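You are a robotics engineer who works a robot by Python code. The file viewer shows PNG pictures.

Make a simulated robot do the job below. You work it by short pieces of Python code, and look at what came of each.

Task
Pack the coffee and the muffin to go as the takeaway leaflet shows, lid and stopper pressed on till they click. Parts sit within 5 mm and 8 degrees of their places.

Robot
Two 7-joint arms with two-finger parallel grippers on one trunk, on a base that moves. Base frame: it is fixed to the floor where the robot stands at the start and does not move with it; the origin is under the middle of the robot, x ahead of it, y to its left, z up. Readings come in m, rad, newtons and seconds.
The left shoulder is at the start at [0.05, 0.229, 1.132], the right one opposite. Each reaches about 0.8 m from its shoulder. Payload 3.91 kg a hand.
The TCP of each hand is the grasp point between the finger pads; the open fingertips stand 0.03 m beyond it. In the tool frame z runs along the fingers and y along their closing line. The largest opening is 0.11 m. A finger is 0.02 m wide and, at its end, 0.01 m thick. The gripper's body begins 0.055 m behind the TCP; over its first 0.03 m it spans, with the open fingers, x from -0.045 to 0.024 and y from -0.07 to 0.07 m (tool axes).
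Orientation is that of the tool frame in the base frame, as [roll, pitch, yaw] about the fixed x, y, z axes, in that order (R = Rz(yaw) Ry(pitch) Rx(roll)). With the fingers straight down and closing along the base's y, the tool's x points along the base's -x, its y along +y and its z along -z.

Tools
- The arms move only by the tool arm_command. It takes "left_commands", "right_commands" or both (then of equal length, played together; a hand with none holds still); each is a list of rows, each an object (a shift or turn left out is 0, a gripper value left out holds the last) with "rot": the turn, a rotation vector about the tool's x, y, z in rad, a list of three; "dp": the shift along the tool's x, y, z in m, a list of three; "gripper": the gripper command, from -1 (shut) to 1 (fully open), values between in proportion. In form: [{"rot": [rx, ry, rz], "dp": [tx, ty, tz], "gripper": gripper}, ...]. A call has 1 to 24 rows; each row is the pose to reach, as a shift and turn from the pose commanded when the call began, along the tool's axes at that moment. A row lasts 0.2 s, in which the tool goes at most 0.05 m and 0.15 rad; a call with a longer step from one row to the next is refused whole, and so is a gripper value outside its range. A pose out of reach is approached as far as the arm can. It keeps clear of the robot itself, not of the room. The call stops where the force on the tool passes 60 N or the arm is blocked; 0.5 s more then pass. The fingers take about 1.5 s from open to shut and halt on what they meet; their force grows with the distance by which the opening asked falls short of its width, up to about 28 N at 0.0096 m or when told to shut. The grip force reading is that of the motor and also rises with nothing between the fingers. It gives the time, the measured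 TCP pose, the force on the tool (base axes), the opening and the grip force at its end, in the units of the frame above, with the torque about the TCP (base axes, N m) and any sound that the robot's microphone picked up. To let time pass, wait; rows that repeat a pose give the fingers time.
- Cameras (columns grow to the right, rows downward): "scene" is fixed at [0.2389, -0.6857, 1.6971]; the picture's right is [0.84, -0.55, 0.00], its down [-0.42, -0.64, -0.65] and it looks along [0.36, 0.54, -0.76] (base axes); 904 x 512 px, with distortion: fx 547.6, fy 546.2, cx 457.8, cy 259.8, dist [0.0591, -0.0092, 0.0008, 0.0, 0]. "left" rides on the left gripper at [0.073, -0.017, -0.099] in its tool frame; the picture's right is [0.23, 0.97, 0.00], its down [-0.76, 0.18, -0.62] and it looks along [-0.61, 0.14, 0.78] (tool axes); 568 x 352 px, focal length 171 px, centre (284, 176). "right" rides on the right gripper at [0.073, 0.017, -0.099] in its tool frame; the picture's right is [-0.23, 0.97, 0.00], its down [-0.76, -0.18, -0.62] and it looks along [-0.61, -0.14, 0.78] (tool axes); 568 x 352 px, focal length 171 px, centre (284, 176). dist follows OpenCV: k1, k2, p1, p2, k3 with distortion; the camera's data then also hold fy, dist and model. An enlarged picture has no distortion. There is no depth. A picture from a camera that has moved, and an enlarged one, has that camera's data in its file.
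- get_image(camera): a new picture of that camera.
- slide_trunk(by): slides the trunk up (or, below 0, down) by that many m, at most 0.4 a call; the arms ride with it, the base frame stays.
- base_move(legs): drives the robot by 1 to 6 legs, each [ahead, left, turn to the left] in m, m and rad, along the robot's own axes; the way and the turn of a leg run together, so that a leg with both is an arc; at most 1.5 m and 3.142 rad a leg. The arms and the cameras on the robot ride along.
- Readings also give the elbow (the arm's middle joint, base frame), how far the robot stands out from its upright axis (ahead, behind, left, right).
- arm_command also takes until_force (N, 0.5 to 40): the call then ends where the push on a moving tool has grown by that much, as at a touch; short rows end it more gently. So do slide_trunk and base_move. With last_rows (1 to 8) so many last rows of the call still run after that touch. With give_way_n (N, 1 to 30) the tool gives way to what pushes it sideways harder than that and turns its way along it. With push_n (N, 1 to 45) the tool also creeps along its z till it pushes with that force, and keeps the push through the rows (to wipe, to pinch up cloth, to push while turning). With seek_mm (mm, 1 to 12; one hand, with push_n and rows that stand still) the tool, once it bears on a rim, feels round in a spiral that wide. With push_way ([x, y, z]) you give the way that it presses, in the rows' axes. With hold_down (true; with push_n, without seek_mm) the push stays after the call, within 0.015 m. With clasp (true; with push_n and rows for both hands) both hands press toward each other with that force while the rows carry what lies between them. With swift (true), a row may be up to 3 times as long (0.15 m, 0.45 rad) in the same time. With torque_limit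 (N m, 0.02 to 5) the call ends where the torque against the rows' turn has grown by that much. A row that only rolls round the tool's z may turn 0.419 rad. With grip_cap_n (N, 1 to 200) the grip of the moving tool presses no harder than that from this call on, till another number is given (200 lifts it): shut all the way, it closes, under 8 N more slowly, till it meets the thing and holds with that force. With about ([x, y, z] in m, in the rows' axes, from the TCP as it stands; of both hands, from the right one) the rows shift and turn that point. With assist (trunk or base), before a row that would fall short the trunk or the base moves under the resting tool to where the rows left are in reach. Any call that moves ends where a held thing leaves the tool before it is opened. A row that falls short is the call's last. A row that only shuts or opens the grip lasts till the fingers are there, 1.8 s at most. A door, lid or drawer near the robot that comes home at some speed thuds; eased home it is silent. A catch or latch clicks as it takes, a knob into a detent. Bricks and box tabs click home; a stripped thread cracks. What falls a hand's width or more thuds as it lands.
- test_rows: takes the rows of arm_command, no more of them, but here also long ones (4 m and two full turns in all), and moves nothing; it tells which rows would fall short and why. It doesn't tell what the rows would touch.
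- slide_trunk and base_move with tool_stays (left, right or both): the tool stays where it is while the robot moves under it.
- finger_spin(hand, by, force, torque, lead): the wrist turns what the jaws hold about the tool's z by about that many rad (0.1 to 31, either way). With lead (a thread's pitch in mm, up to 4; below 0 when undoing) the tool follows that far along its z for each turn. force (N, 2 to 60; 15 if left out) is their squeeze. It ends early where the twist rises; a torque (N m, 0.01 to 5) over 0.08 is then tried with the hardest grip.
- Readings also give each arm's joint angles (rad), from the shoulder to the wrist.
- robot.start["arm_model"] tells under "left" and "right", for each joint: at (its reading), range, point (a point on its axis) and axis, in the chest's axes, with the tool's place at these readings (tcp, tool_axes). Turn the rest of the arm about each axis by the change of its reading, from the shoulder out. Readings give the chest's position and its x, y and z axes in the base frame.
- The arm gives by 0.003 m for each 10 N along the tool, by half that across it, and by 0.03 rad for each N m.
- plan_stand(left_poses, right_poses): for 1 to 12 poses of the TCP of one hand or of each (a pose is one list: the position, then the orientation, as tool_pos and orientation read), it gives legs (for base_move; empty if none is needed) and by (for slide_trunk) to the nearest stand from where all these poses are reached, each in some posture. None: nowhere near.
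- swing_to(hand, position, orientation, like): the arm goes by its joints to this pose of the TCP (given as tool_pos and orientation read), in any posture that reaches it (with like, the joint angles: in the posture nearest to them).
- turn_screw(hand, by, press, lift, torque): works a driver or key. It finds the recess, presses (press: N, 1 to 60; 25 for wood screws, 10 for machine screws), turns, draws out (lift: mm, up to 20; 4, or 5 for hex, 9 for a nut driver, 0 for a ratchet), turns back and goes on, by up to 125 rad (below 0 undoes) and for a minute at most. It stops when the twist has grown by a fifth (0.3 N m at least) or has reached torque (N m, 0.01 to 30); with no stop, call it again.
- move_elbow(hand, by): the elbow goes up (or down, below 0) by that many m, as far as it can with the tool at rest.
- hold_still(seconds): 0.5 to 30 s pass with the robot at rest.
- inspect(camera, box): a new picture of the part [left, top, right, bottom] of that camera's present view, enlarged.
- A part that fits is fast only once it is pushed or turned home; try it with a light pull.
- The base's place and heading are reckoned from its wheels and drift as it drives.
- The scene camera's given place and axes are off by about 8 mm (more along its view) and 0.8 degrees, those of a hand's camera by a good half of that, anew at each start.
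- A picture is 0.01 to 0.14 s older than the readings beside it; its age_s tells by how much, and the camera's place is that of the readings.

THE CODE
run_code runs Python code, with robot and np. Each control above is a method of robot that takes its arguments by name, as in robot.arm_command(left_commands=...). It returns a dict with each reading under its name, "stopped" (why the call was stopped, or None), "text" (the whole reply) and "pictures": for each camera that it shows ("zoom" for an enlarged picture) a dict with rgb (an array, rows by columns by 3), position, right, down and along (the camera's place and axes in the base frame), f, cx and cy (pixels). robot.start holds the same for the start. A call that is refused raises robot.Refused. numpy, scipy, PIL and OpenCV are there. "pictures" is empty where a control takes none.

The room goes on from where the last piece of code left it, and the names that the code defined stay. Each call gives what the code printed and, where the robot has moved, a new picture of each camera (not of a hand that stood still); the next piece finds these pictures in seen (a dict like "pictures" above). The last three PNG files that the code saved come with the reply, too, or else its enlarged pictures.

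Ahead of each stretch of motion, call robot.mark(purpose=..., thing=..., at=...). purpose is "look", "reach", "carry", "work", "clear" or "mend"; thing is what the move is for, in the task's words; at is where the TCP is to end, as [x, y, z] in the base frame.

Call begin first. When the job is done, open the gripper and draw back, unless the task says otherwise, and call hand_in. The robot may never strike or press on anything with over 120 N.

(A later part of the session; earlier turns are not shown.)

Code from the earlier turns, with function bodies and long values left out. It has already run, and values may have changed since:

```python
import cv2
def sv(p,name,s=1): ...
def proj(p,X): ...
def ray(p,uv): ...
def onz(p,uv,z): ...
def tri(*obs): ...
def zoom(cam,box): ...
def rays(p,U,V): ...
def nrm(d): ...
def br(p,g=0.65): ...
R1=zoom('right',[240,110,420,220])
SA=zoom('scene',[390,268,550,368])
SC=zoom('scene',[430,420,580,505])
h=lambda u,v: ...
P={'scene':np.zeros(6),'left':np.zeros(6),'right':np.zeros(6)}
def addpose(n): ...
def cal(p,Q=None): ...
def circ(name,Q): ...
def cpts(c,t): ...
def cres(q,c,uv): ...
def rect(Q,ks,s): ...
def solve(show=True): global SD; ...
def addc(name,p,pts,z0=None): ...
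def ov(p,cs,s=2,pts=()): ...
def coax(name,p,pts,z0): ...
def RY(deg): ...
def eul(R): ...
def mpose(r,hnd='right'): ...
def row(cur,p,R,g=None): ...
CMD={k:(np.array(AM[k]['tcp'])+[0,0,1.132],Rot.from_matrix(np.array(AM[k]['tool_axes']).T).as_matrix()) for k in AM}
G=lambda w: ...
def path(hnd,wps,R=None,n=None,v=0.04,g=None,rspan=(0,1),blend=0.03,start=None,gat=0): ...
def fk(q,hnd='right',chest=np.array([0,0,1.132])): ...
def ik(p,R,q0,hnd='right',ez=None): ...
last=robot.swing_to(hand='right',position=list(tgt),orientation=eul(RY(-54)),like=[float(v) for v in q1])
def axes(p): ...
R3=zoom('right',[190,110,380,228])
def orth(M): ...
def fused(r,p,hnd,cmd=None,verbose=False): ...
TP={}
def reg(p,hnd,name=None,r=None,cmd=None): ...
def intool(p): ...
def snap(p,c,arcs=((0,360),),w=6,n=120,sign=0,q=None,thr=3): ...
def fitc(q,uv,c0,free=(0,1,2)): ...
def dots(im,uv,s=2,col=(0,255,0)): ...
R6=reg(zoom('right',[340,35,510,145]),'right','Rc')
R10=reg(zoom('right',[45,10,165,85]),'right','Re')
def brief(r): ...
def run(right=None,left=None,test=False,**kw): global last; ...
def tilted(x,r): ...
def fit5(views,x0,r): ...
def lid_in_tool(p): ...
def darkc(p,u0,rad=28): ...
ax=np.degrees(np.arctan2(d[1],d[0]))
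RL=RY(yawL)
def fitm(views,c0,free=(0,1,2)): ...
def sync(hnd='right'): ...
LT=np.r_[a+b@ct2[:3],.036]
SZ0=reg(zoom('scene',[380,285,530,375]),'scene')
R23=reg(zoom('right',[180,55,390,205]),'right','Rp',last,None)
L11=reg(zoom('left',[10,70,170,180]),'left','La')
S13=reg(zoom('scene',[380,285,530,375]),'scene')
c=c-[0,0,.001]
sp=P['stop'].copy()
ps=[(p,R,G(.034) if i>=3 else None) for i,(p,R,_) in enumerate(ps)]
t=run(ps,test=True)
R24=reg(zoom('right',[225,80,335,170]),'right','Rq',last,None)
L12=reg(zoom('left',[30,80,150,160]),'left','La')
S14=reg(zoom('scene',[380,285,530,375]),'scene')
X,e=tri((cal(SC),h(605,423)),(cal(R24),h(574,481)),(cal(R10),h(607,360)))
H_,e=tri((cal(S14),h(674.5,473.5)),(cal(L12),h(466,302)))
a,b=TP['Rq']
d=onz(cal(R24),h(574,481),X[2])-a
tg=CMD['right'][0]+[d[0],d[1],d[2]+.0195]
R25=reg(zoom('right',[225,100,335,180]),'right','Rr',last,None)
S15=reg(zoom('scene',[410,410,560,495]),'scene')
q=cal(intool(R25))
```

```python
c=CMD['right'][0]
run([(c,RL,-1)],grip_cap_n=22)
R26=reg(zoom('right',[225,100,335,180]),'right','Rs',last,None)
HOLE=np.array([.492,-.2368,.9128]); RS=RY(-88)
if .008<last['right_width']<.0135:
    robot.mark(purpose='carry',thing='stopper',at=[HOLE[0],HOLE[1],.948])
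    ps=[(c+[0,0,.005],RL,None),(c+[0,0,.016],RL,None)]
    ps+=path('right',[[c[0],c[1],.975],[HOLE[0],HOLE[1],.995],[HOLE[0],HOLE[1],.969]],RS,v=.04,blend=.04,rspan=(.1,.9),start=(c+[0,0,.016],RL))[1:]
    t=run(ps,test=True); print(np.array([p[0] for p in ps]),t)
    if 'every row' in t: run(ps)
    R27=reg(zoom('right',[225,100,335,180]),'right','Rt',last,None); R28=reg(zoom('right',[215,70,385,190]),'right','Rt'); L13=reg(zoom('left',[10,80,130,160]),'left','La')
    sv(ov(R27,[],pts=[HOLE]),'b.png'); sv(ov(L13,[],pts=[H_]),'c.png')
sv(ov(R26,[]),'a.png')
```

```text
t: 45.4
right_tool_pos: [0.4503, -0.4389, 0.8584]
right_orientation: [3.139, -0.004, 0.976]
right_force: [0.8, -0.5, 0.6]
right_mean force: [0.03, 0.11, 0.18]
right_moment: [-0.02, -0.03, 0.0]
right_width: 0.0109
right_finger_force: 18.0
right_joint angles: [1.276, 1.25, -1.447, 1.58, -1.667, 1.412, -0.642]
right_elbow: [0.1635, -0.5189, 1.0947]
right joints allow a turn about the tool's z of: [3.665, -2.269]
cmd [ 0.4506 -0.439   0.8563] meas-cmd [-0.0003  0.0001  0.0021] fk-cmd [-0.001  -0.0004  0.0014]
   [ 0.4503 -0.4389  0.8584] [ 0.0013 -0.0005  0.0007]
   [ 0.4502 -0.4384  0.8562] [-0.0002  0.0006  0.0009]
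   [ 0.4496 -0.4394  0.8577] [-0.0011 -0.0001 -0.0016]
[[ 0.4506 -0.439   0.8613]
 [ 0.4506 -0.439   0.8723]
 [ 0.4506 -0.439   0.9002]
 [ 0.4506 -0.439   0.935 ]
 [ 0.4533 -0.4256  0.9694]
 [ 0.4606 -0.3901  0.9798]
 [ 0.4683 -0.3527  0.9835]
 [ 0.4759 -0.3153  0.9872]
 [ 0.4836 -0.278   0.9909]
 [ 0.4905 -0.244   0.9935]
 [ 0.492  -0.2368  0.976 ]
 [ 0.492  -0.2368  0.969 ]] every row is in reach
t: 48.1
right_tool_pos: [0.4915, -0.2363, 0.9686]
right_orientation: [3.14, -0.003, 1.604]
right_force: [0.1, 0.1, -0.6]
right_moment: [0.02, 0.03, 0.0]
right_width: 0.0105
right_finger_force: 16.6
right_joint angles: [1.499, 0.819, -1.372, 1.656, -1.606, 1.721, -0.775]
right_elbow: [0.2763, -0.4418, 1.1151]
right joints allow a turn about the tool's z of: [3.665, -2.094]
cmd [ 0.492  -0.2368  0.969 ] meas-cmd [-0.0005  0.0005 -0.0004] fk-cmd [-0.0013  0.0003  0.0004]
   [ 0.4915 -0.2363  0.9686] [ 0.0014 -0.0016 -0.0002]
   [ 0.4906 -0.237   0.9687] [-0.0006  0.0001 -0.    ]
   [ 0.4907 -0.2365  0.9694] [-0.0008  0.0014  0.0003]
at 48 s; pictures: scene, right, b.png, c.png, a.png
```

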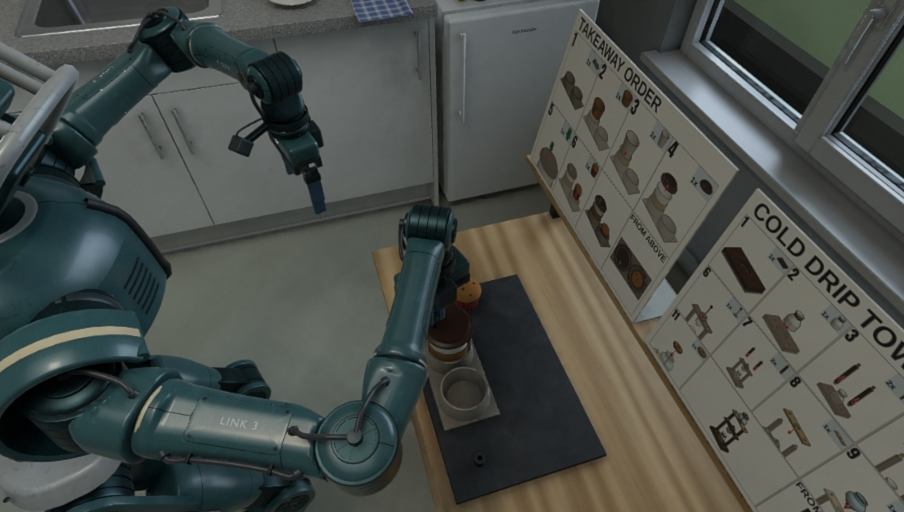

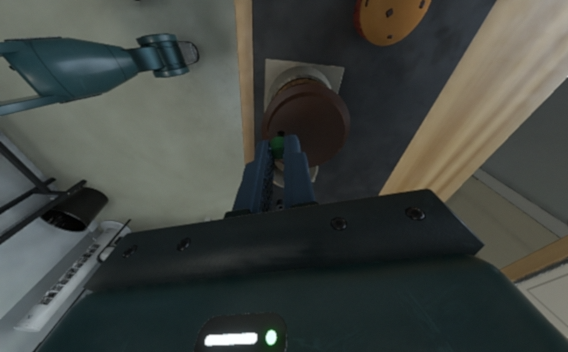

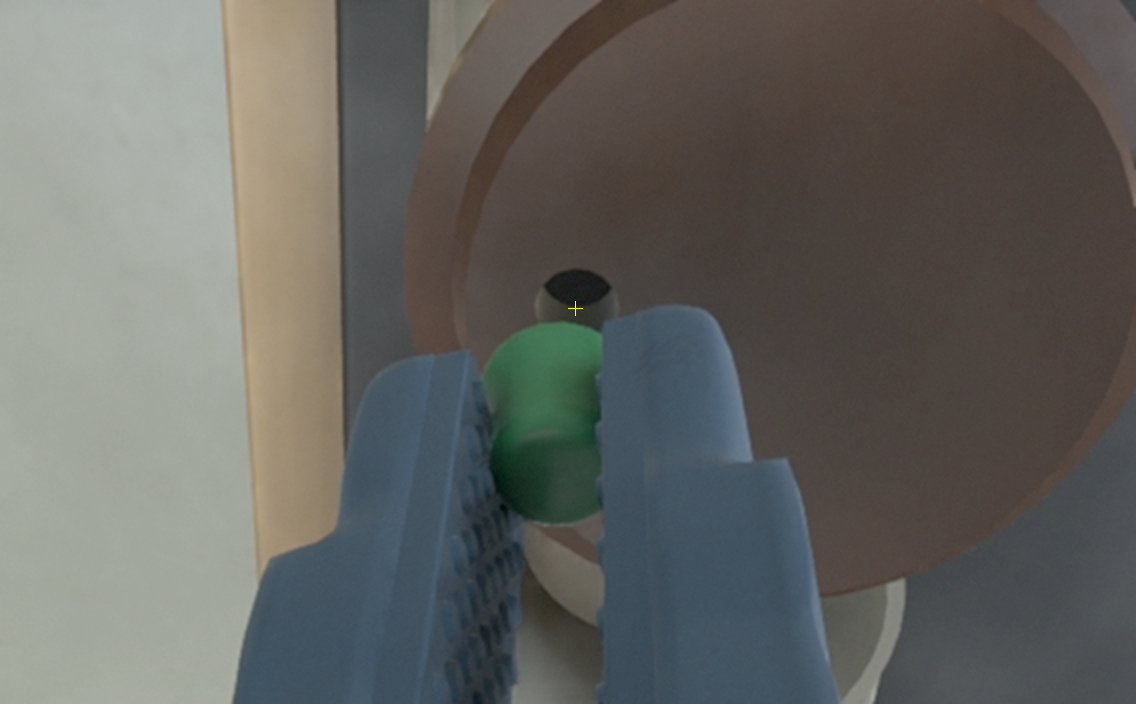

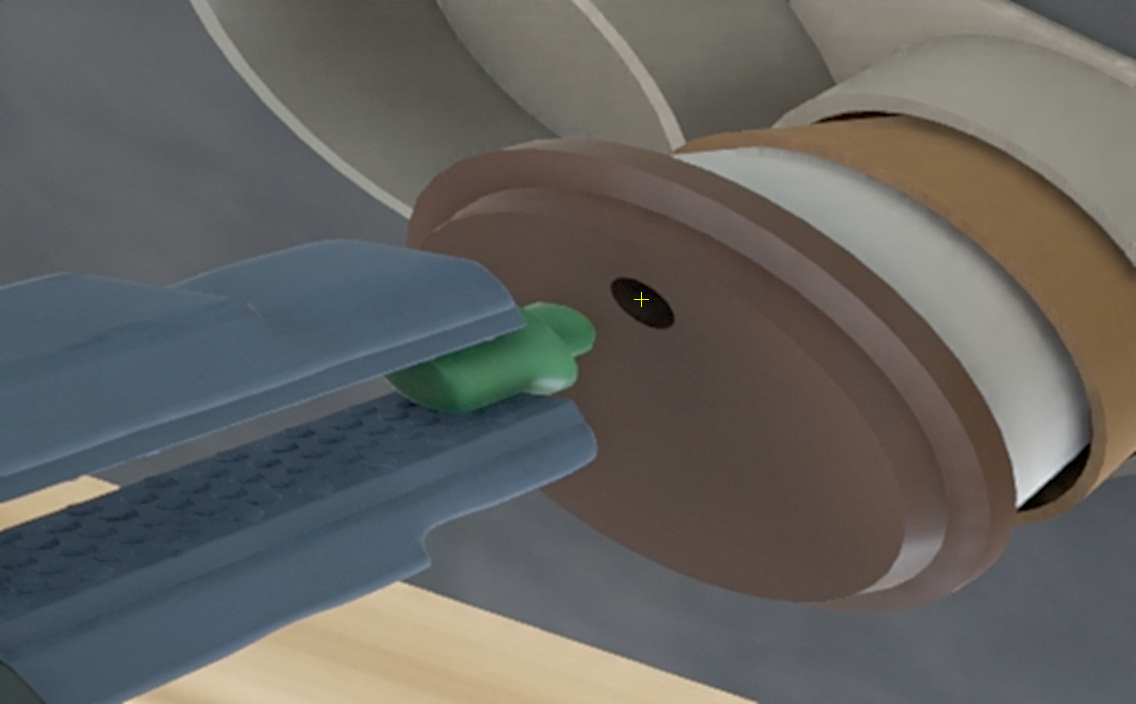

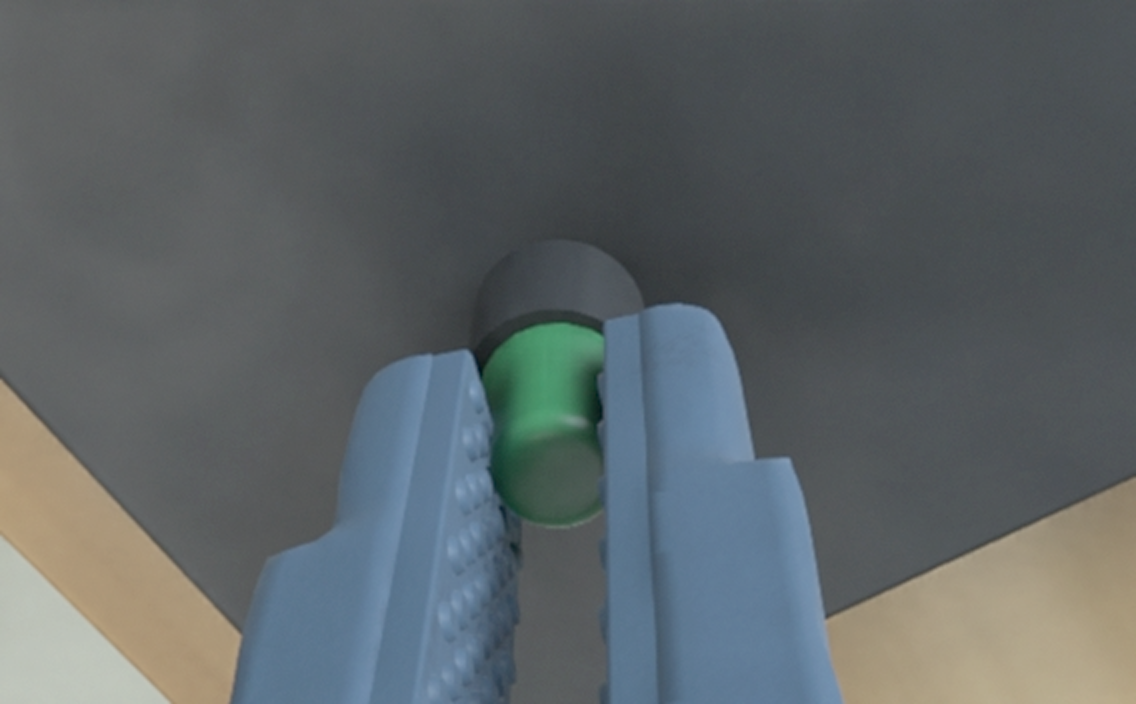

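```python
a,b=TP['Rt']; qR=cal(R27); qL=cal(L13)
uv=snap(R28,LT,arcs=((-60,170),),w=5,thr=1.5); cl,e,n=fitc(cal(R28),uv,LT); print('lid',cl,e,n)
hR=onz(qR,h(577.5,308),cl[2]); hT,e=tri((qR,h(577.5,308)),(qL,h(643,302.5))); print('hole',hR,hT,e)
qt=cal(intool(R27)); top=onz(qt,h(556,475),.0198); fl,e,n=fitc(qt,np.array([(484,380),(520,332),(560,322),(600,333)])/2,[0,0,.0345,.0076],(0,1)); print('tool',top,fl,e)
topW=a+b@top; flW=a+b@fl[:3]; print('world',topW,flW)
L14=reg(zoom('left',[30,95,120,150]),'left','La')
im=cv2.resize(br(L14),None,fx=3,fy=3,interpolation=cv2.INTER_CUBIC); q=cal(L14)
sh=proj(q,hT)[0]-proj(q,hR)[0]; hh=darkc(L14,proj(q,hT)[0],35); sh=hh-proj(q,hR)[0]; print(sh)
T=np.linspace(0,2*np.pi,40)
for z,r in [(.021,.006),(.0345,.0076),(.0415,.0038)]:
    X_=a+b@np.array([fl[0],fl[1],z]); dots(im,proj(q,cpts([*X_,r],T))+sh,3,(255,0,0))
dots(im,proj(q,[hR+[0,0,z] for z in np.arange(0,.04,.002)])+sh,3,(255,255,0))
sv(im,'a.png')
```

```text
lid [ 0.5152 -0.2435  0.9123  0.036 ] 0.2 70
hole [ 0.4921 -0.237   0.9123] [ 0.4922 -0.2361  0.9146] [np.float64(0.00015602954150081112), np.float64(0.0001560295415008938)]
tool [ 0.0013 -0.      0.0198] [0.001  0.0002 0.0345 0.0076] 0.28
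world [ 0.4908 -0.2353  0.9491] [ 0.4911 -0.2355  0.9344]
[-5.5874  4.4888]
at 48 s; pictures: a.png
```

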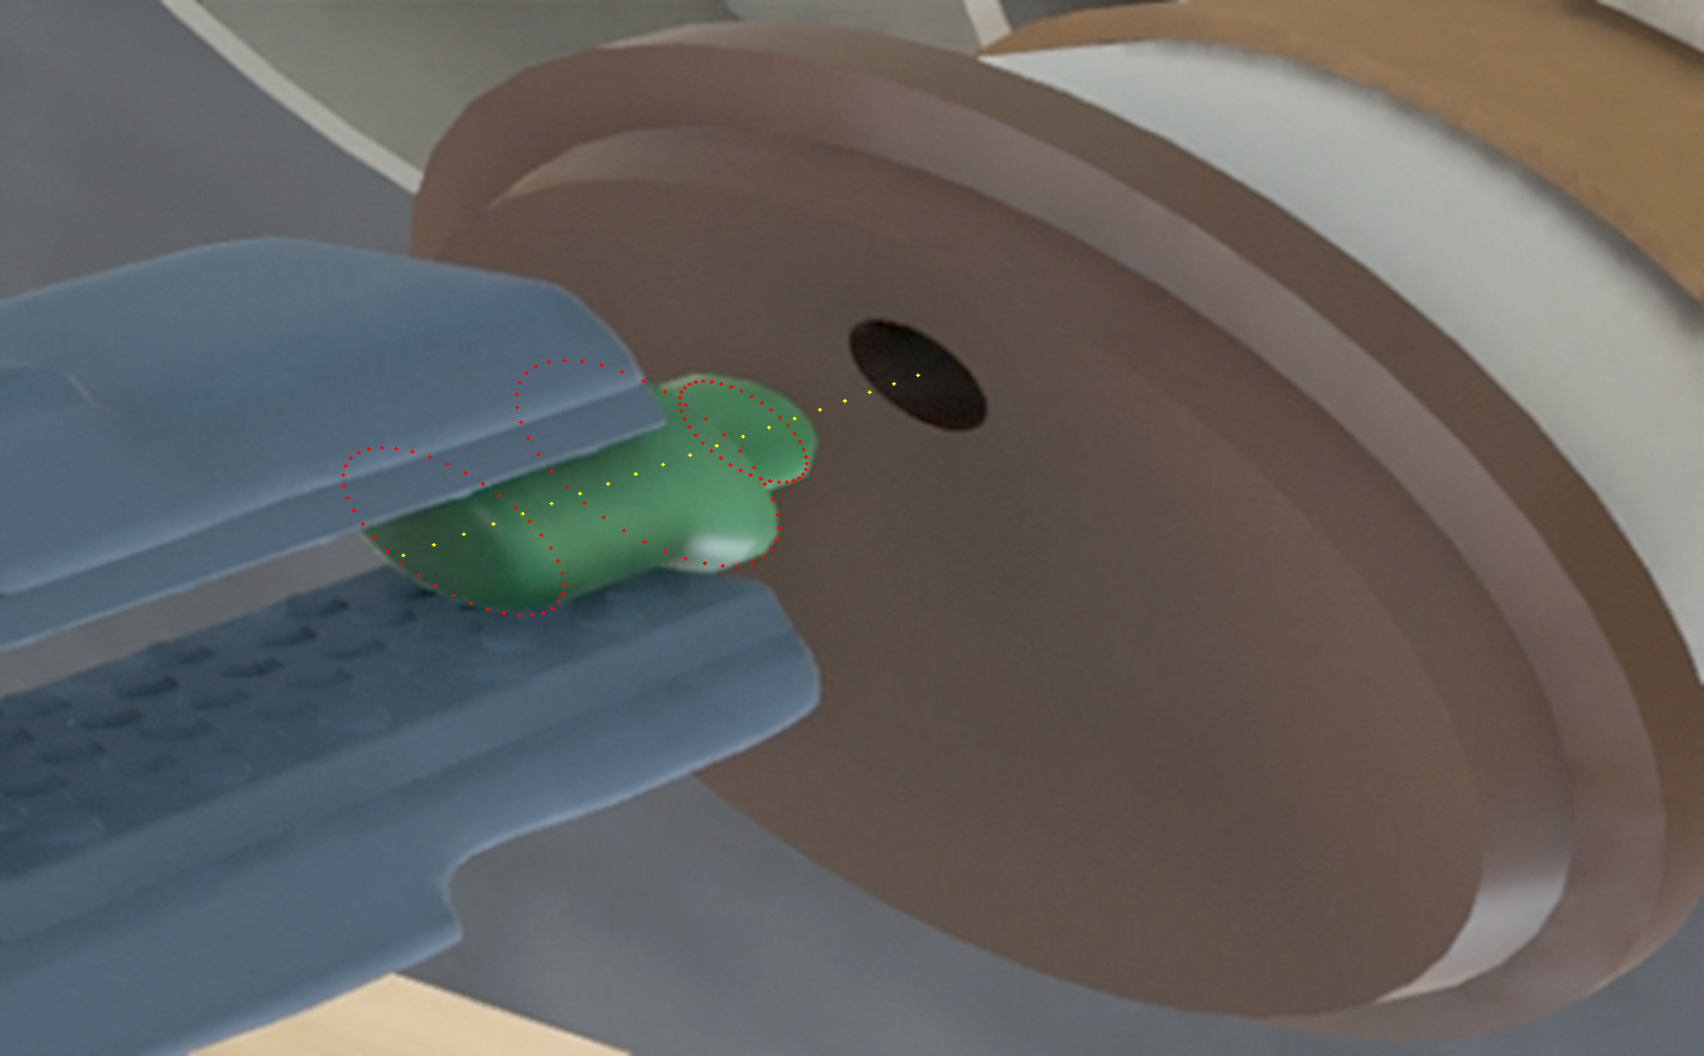

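```python
tg=CMD['right'][0]+[.0009,-.0015,-.0105]
run([(tg+[0,0,.004],RS,None),(tg,RS,None)])
def pegview(name):
    global L15,R29
    R29=reg(zoom('right',[215,70,385,190]),'right',name,last,None); a,b=TP[name]
    uv=snap(R29,cl,arcs=((-60,170),),w=6,thr=1.5); c2,e,n=fitc(cal(R29),uv,cl); hR2=hR+c2[:3]-cl[:3]; tip=a+b@np.array([fl[0],fl[1],.044]); print('lid',c2,e,n,'hole-tip',hR2-tip)
    L15=reg(zoom('left',[30,95,120,150]),'left','La'); q=cal(L15); im=cv2.resize(br(L15),None,fx=3,fy=3,interpolation=cv2.INTER_CUBIC)
    sh=hh-proj(q,hR2)[0]
    for z,r in [(.021,.006),(.0345,.0076),(.0415,.0038)]:
        X_=a+b@np.array([fl[0],fl[1],z]); dots(im,proj(q,cpts([*X_,r],T))+sh,3,(255,0,0))
    dots(im,proj(q,[hR2+[0,0,z] for z in np.arange(0,.03,.002)])+sh,3,(255,255,0)); sv(im,'a.png'); sv(dots(ov(R29,[]),uv),'b.png')
    return hR2-tip
dd=pegview('Ru')
```

```text
t: 48.9
right_tool_pos: [0.4921, -0.2391, 0.9594]
right_orientation: [3.142, -0.003, 1.604]
right_force: [-0.5, -0.3, -0.3]
right_moment: [0.0, 0.01, -0.01]
right_width: 0.0105
right_finger_force: 17.2
right_joint angles: [1.482, 0.822, -1.379, 1.653, -1.62, 1.7, -0.784]
right_elbow: [0.2773, -0.4432, 1.1116]
right joints allow a turn about the tool's z of: [3.665, -2.094]
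cmd [ 0.4929 -0.2383  0.9585] meas-cmd [-0.0008 -0.0008  0.0009] fk-cmd [-0.0007  0.0004  0.0011]
   [ 0.4921 -0.2391  0.9594] [ 0.0002 -0.     -0.0012]
   [ 0.4916 -0.2386  0.9582] [0.0004 0.001  0.0005]
   [ 0.4922 -0.2379  0.9596] [-0.0006 -0.0009  0.0007]
lid [ 0.5147 -0.2434  0.913   0.036 ] 0.17 72 hole-tip [-0.0005  0.0005 -0.0021]
at 49 s; pictures: scene, right, a.png, b.png
```

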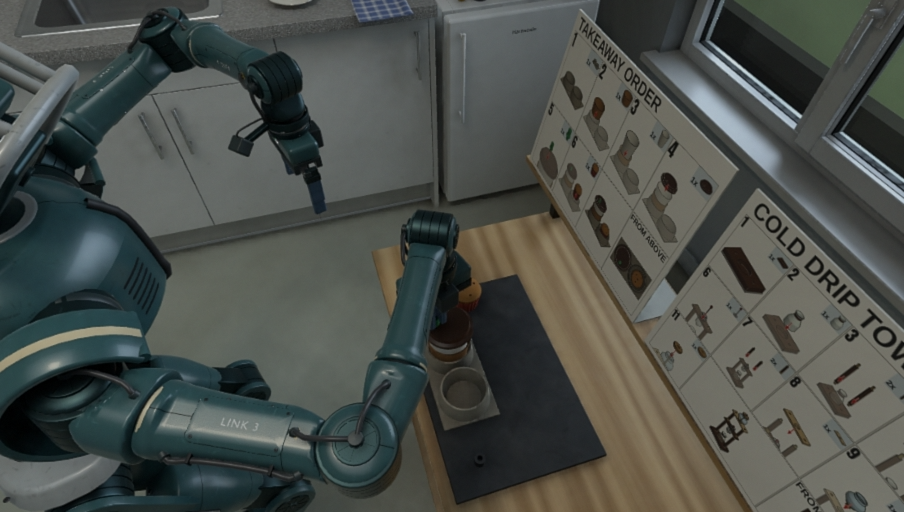

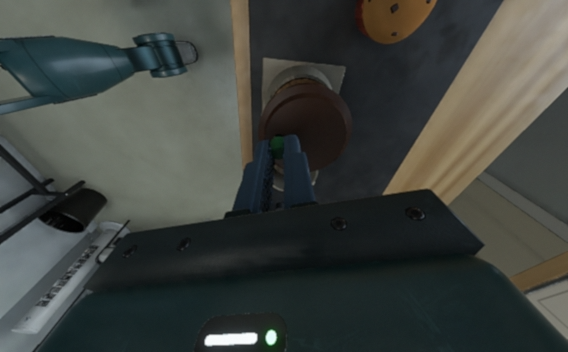

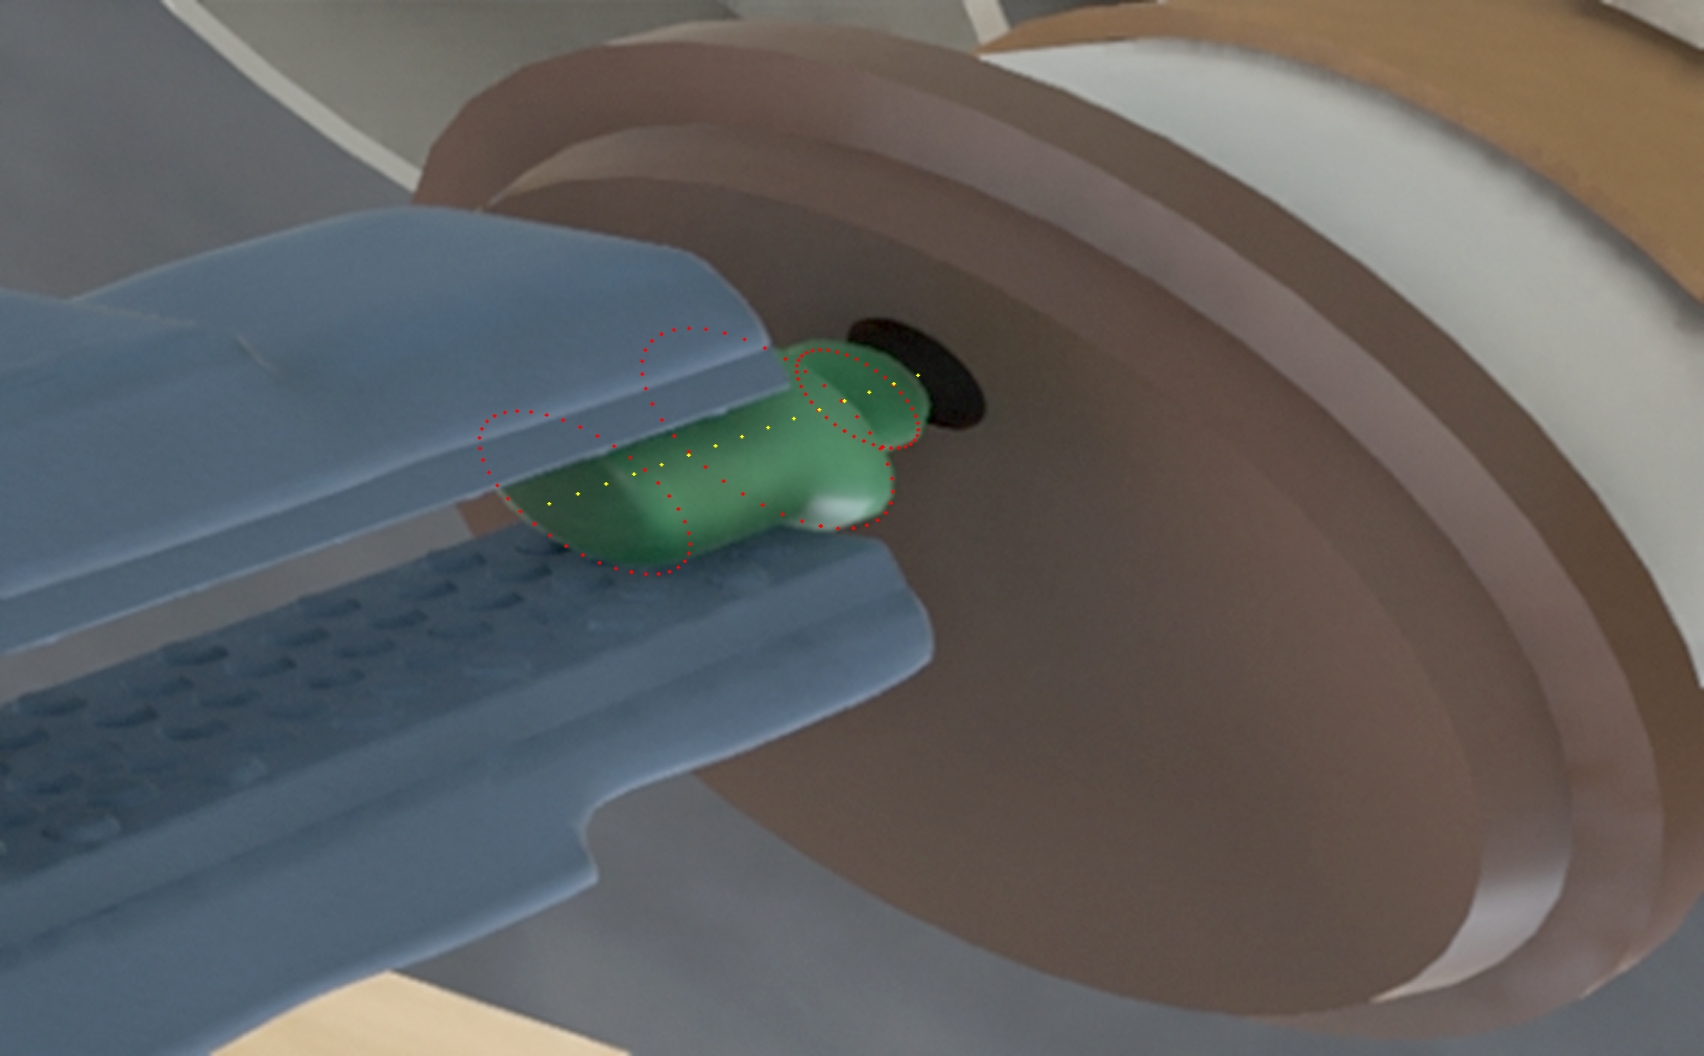

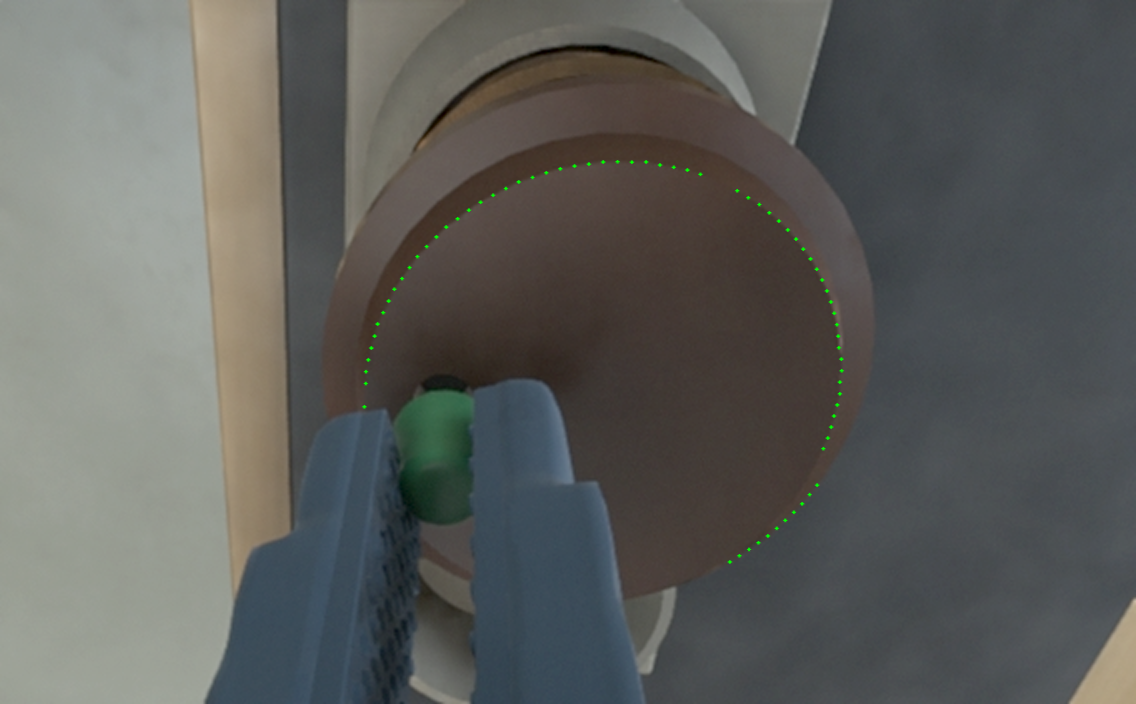

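```python
c=CMD['right'][0]+[-.0003,.0003,0]
run([(c-[0,0,z],RS,None) for z in (.002,.004,.006,.008,.0095,.011,.0125,.014,.0155)],until_force=4)
if last['stopped']: sync()
dd=pegview('Rv')
```

```text
t: 51.2
right_tool_pos: [0.4917, -0.2375, 0.9475]
right_orientation: [3.14, -0.003, 1.602]
right_force: [0.0, 0.5, 0.2]
right_moment: [0.02, 0.0, -0.02]
right_width: 0.0105
right_finger_force: 17.0
right_joint angles: [1.461, 0.824, -1.386, 1.656, -1.635, 1.679, -0.782]
right_elbow: [0.2715, -0.4421, 1.1065]
right joints allow a turn about the tool's z of: [3.84, -2.094]
heard: snap
stopped in row 9 (right hand): the force on the tool changed by as much as was asked; the commanded pose now lies on the row's line, as far along as the tool got
cmd [ 0.4926 -0.238   0.943 ] meas-cmd [-0.0009  0.0005  0.0045] fk-cmd [-0.0007  0.0002  0.0051]
cmd z -> 0.9477812608291637
   [ 0.4917 -0.2375  0.9475] [ 0.0003 -0.0013 -0.0016]
   [ 0.4916 -0.2389  0.9473] [0.0001 0.0009 0.0016]
   [ 0.4919 -0.2378  0.9481] [-0.0004  0.0004 -0.    ]
lid [ 0.5146 -0.2435  0.9127  0.036 ] 0.22 73 hole-tip [-0.0003 -0.0001  0.0091]
at 51 s; pictures: scene, right, a.png, b.png
```

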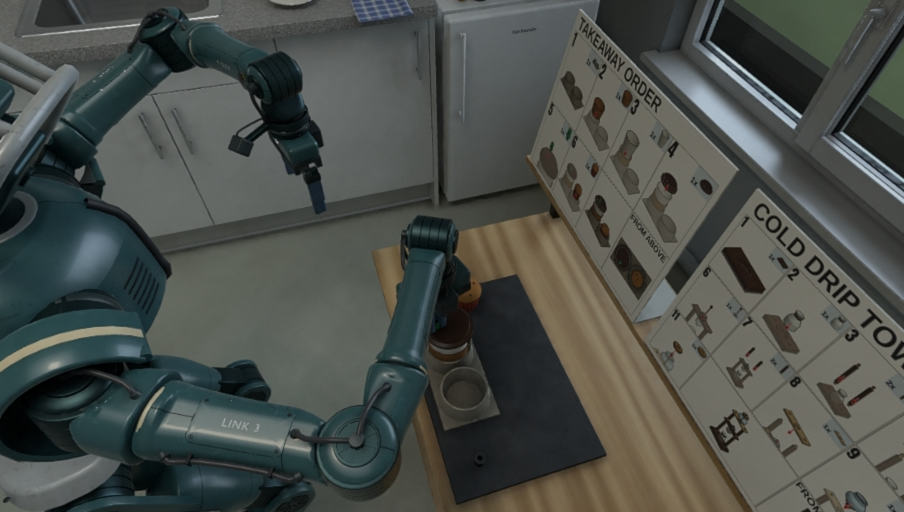

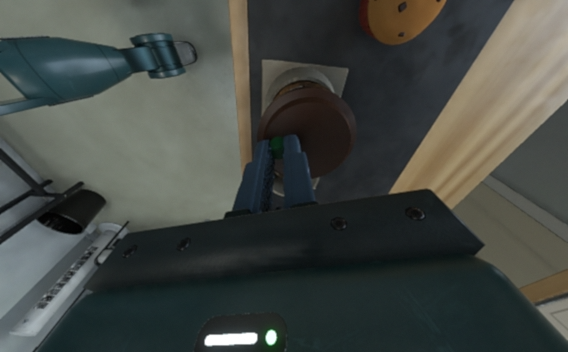

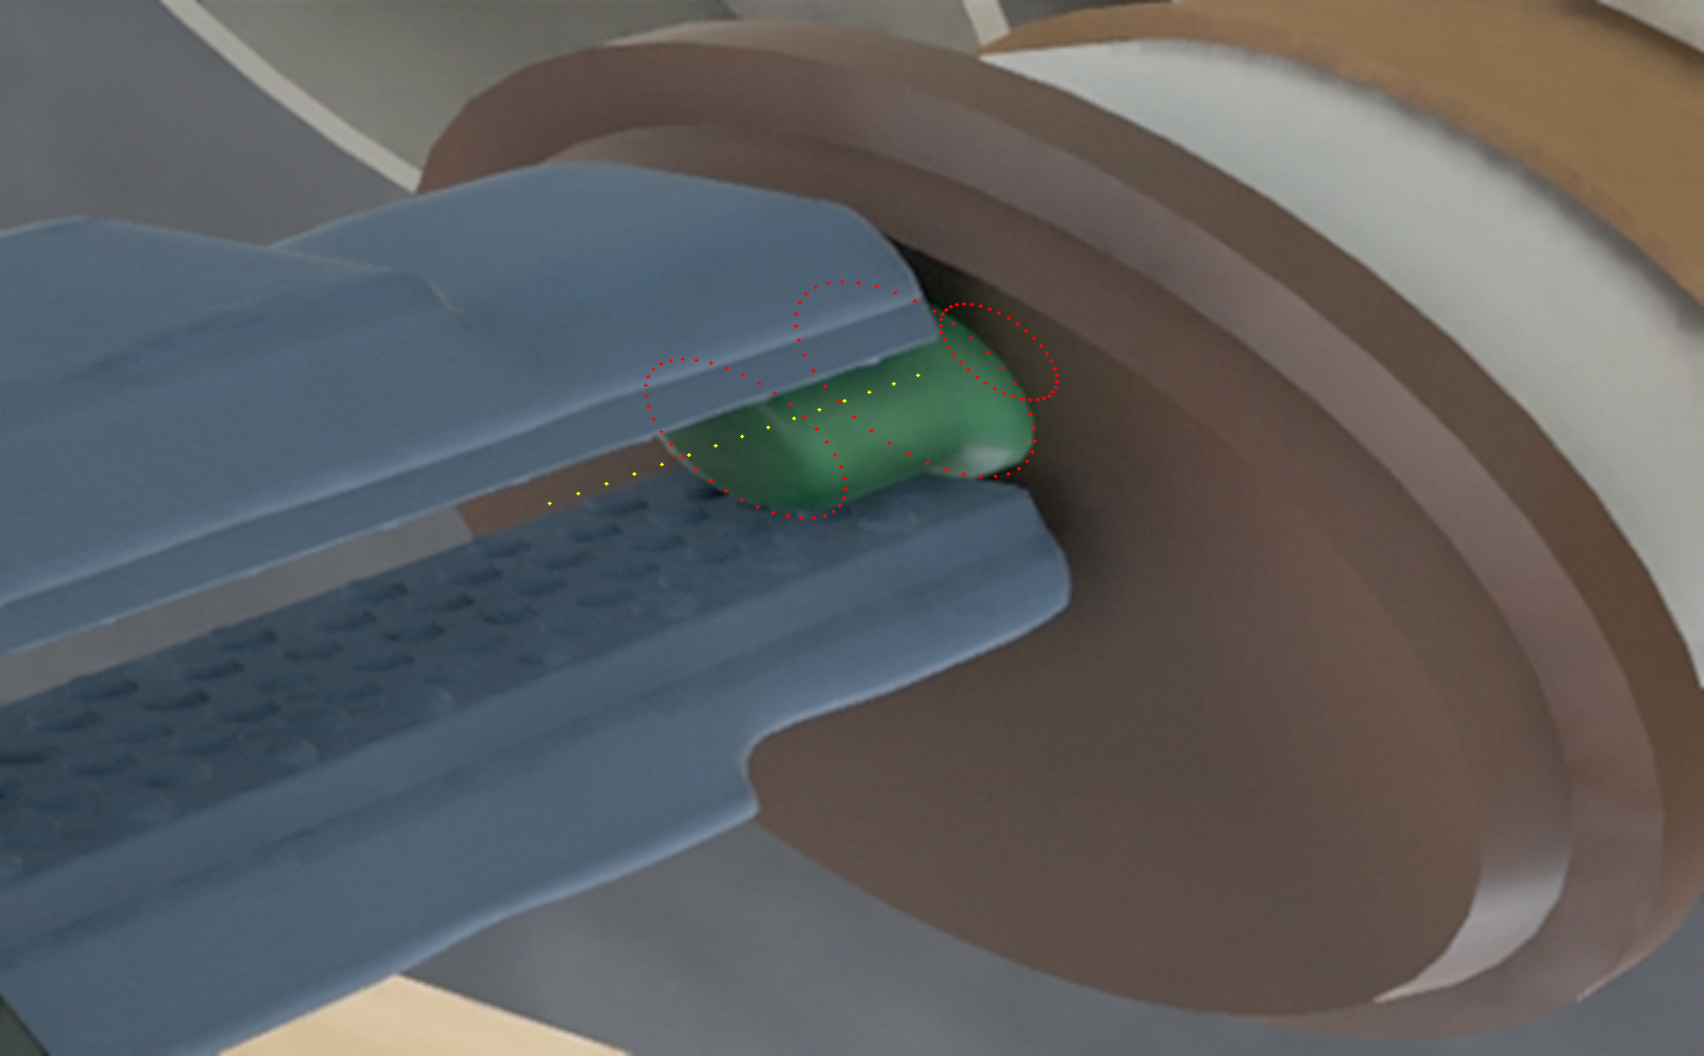

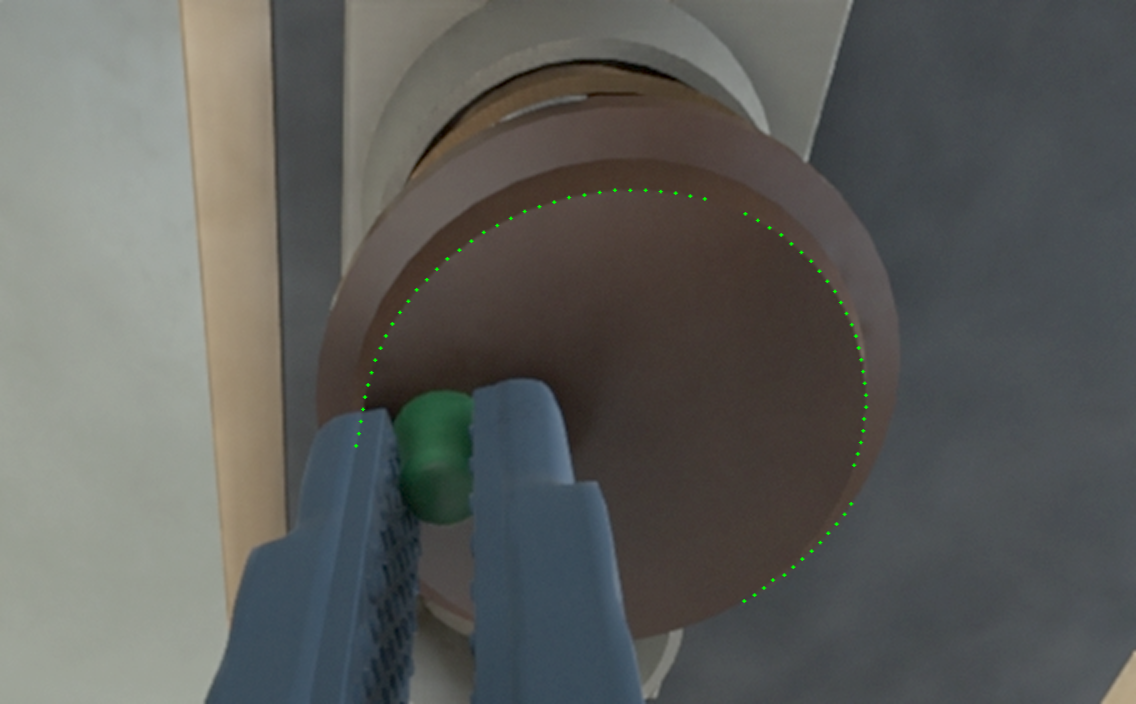

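```python
c=CMD['right'][0].copy()
robot.mark(purpose='work',thing='stopper',at=list(c+[0,0,.0015]))
run([(c+[0,0,z],RS,None) for z in (.0015,.0015,.0015,.0015)])
dd=pegview('Rw')
```

```text
t: 52.0
right_tool_pos: [0.4915, -0.2367, 0.9487]
right_orientation: [3.142, -0.003, 1.602]
right_force: [-0.9, 0.7, -2.3]
right_mean force: [-0.36, 0.26, -1.38]
right_moment: [-0.01, 0.02, 0.0]
right_width: 0.0105
right_finger_force: 17.5
right_joint angles: [1.463, 0.822, -1.386, 1.651, -1.634, 1.682, -0.785]
right_elbow: [0.2723, -0.4433, 1.107]
right joints allow a turn about the tool's z of: [3.84, -2.094]
cmd [ 0.4926 -0.238   0.9493] meas-cmd [-0.0011  0.0013 -0.0006] fk-cmd [ 0.0001 -0.0003 -0.0003]
   [ 0.4915 -0.2367  0.9487] [ 0.0007 -0.0009 -0.0017]
   [ 0.4931 -0.2391  0.9479] [0.0004 0.0007 0.0016]
   [ 0.4927 -0.2383  0.9489] [-0.0011  0.0002  0.    ]
lid [ 0.5153 -0.2436  0.9129  0.036 ] 0.17 68 hole-tip [-0.0003 -0.0002  0.0083]
at 52 s; pictures: scene, a.png, b.png
```

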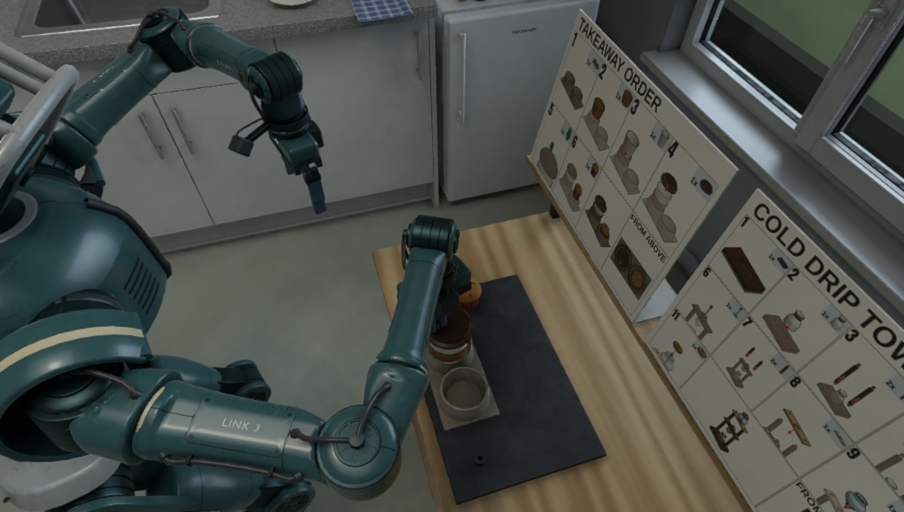

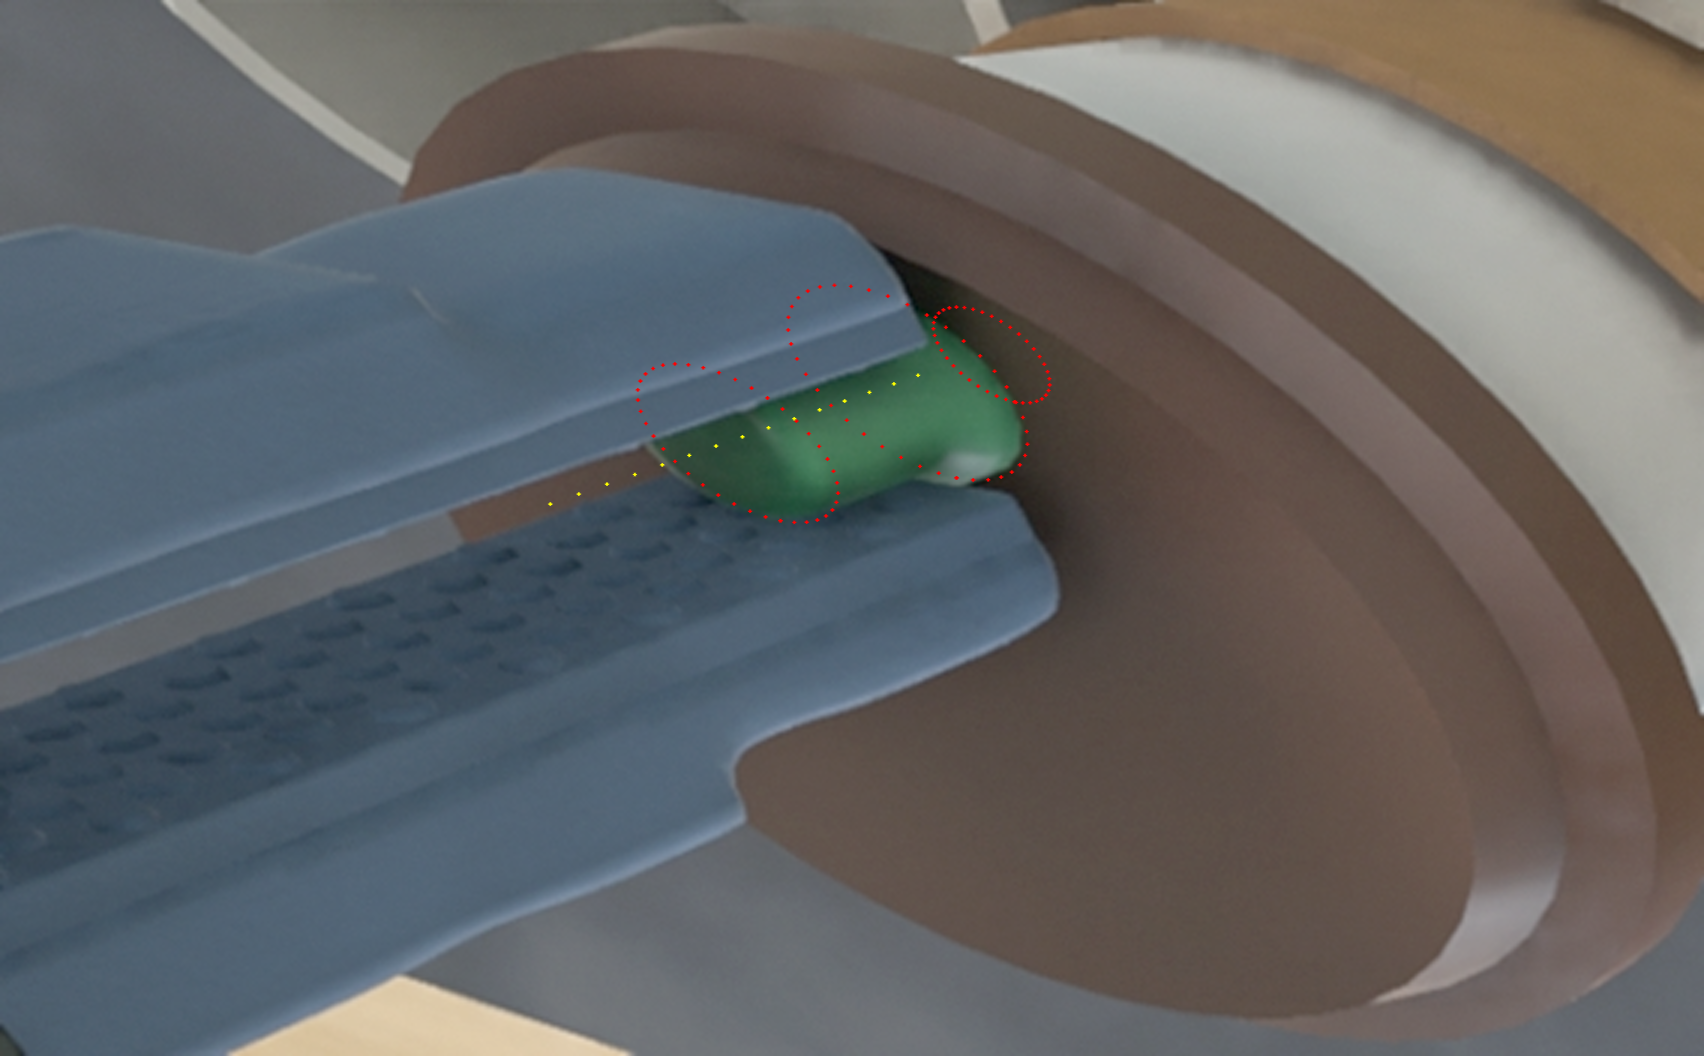

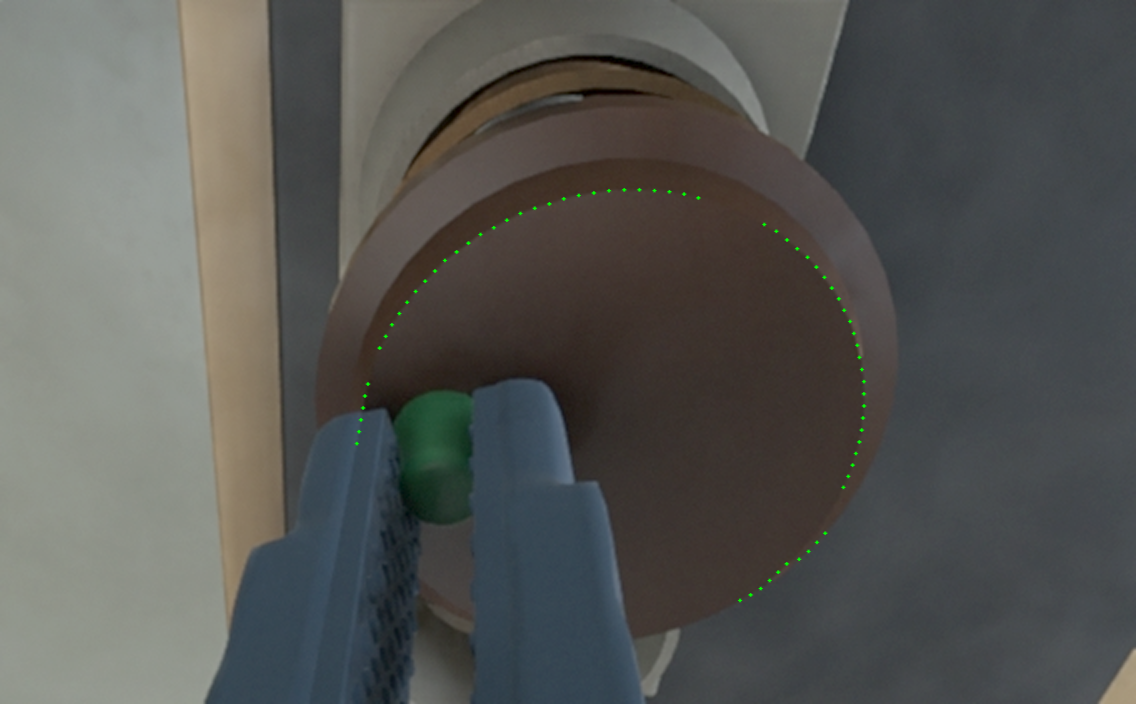

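```python
zm=P['matA'][2]; q=cal(SA)
uvb=np.array([(862,452),(800,437),(925,439),(960,410),(765,405)])/2
vw=[(cal(SA),np.array([(713,225),(1020,228),(866,363),(975,322)])/2),(cal(R6),np.array([(348,460),(400,297),(500,190),(620,115),(770,78),(400,587)])/2),(cal(R3),np.array([(737,265),(870,139),(790,172)])/2),(cal(R1),np.array([(781,455),(790,432)])/2)]
mu,e=fitm(vw,[.607,-.161,.848,.029],(0,1,2,3)); print(mu,e); print(fitc(q,uvb,[mu[0],mu[1],zm,.021],(0,1,3)))
ch=np.array([P[k] for k in ('ch0','ch1','ch3','ch6')]); print(ch)
LF=np.array([(1190,619),(1148,592),(1222,563),(1160,532)],float)-[1179,619]; LF[:,1]*=-1; LF[:,0]/=616/188.5; LF[:,1]/=333/99
zl=LF@[1,1j]; zc=ch[:,:2]@[1,1j]*1000
k=((zc-zc.mean())*np.conj(zl-zl.mean())).sum()/(np.abs(zl-zl.mean())**2).sum(); print('scale',abs(k),'muffin yaw',np.degrees(np.angle(k)),'target',ax-180,'centre',zc.mean()-k*zl.mean(),np.abs(zc-zc.mean()-k*(zl-zl.mean())))
c=CMD['right'][0]-[0,0,.0015]
robot.mark(purpose='clear',thing='stopper',at=list(c))
run([(c,RS,None),(c,RS,G(.03))])
gz=mu[2]-.007+.03; RM=RY(-100)
robot.mark(purpose='reach',thing='muffin',at=[mu[0],mu[1],gz])
ps=path('right',[[c[0],c[1],.985],[mu[0],mu[1],.985],[mu[0],mu[1],.915]],RM,v=.035,blend=.018,rspan=(.2,.9),g=G(.086),gat=1)
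t=run(ps,test=True); print(np.array([p[0] for p in ps]),t)
if 'every row' in t: run(ps)
R30=reg(zoom('right',[190,55,380,185]),'right','Rx',last,None); S16=reg(zoom('scene',[385,260,625,510]),'scene'); L16=reg(zoom('left',[20,70,200,185]),'left','La')
sv(ov(R30,[mu],pts=ch),'a.png'); sv(ov(L16,[mu,cl]),'b.png')
```

```text
[ 0.6085 -0.1613  0.848   0.0293] 0.22
(array([ 0.6093, -0.1605,  0.8055,  0.0223]), np.float64(0.14), 5)
[[ 0.6099 -0.1576  0.8708]
 [ 0.5967 -0.1666  0.8686]
 [ 0.5979 -0.1424  0.8642]
 [ 0.5818 -0.1565  0.8572]]
scale 1.011808083651741 muffin yaw 67.54399537165429 target -105.58074106795766 centre (608.2530565002161-160.94390674504058j) [0.3623 0.3788 0.2267 0.1585]
t: 52.8
right_tool_pos: [0.4934, -0.2369, 0.9476]
right_orientation: [3.142, -0.003, 1.602]
right_force: [-0.5, -0.3, -0.6]
right_moment: [0.02, -0.03, -0.03]
right_width: 0.0297
right_finger_force: 0.0
right_joint angles: [1.461, 0.822, -1.386, 1.649, -1.634, 1.681, -0.787]
right_elbow: [0.2775, -0.446, 1.1087]
right joints allow a turn about the tool's z of: [3.84, -2.094]
cmd [ 0.4926 -0.238   0.9478] meas-cmd [ 0.0008  0.0011 -0.0002] fk-cmd [ 0.0002 -0.0005  0.0002]
[[ 0.4926 -0.238   0.9554]
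 [ 0.4947 -0.2366  0.9779]
 [ 0.5213 -0.219   0.985 ]
 [ 0.5499 -0.2001  0.985 ]
 [ 0.5785 -0.1811  0.985 ]
 [ 0.6057 -0.1632  0.9791]
 [ 0.6085 -0.1613  0.9455]
 [ 0.6085 -0.1613  0.9226]
 [ 0.6085 -0.1613  0.915 ]] every row is in reach
t: 55.1
right_tool_pos: [0.6079, -0.1617, 0.9152]
right_orientation: [3.14, 0.006, 1.4]
right_force: [-0.1, -0.5, -0.6]
right_moment: [0.0, -0.01, 0.04]
right_width: 0.0859
right_finger_force: 0.0
right_joint angles: [1.468, 0.337, -1.431, 0.944, -1.716, 1.6, -0.801]
right_elbow: [0.3471, -0.3136, 1.0978]
right joints allow a turn about the tool's z of: [3.84, -2.094]
cmd [ 0.6085 -0.1613  0.915 ] meas-cmd [-0.0006 -0.0004  0.0002] fk-cmd [-0.0013  0.0003  0.0004]
   [ 0.6079 -0.1617  0.9152] [-0.001   0.0005  0.0011]
   [ 0.6063 -0.1617  0.9155] [ 0.0002  0.0003 -0.0012]
   [ 0.6072 -0.161   0.9154] [ 0.0008 -0.0008  0.0001]
at 55 s; pictures: scene, right, a.png, b.png
```

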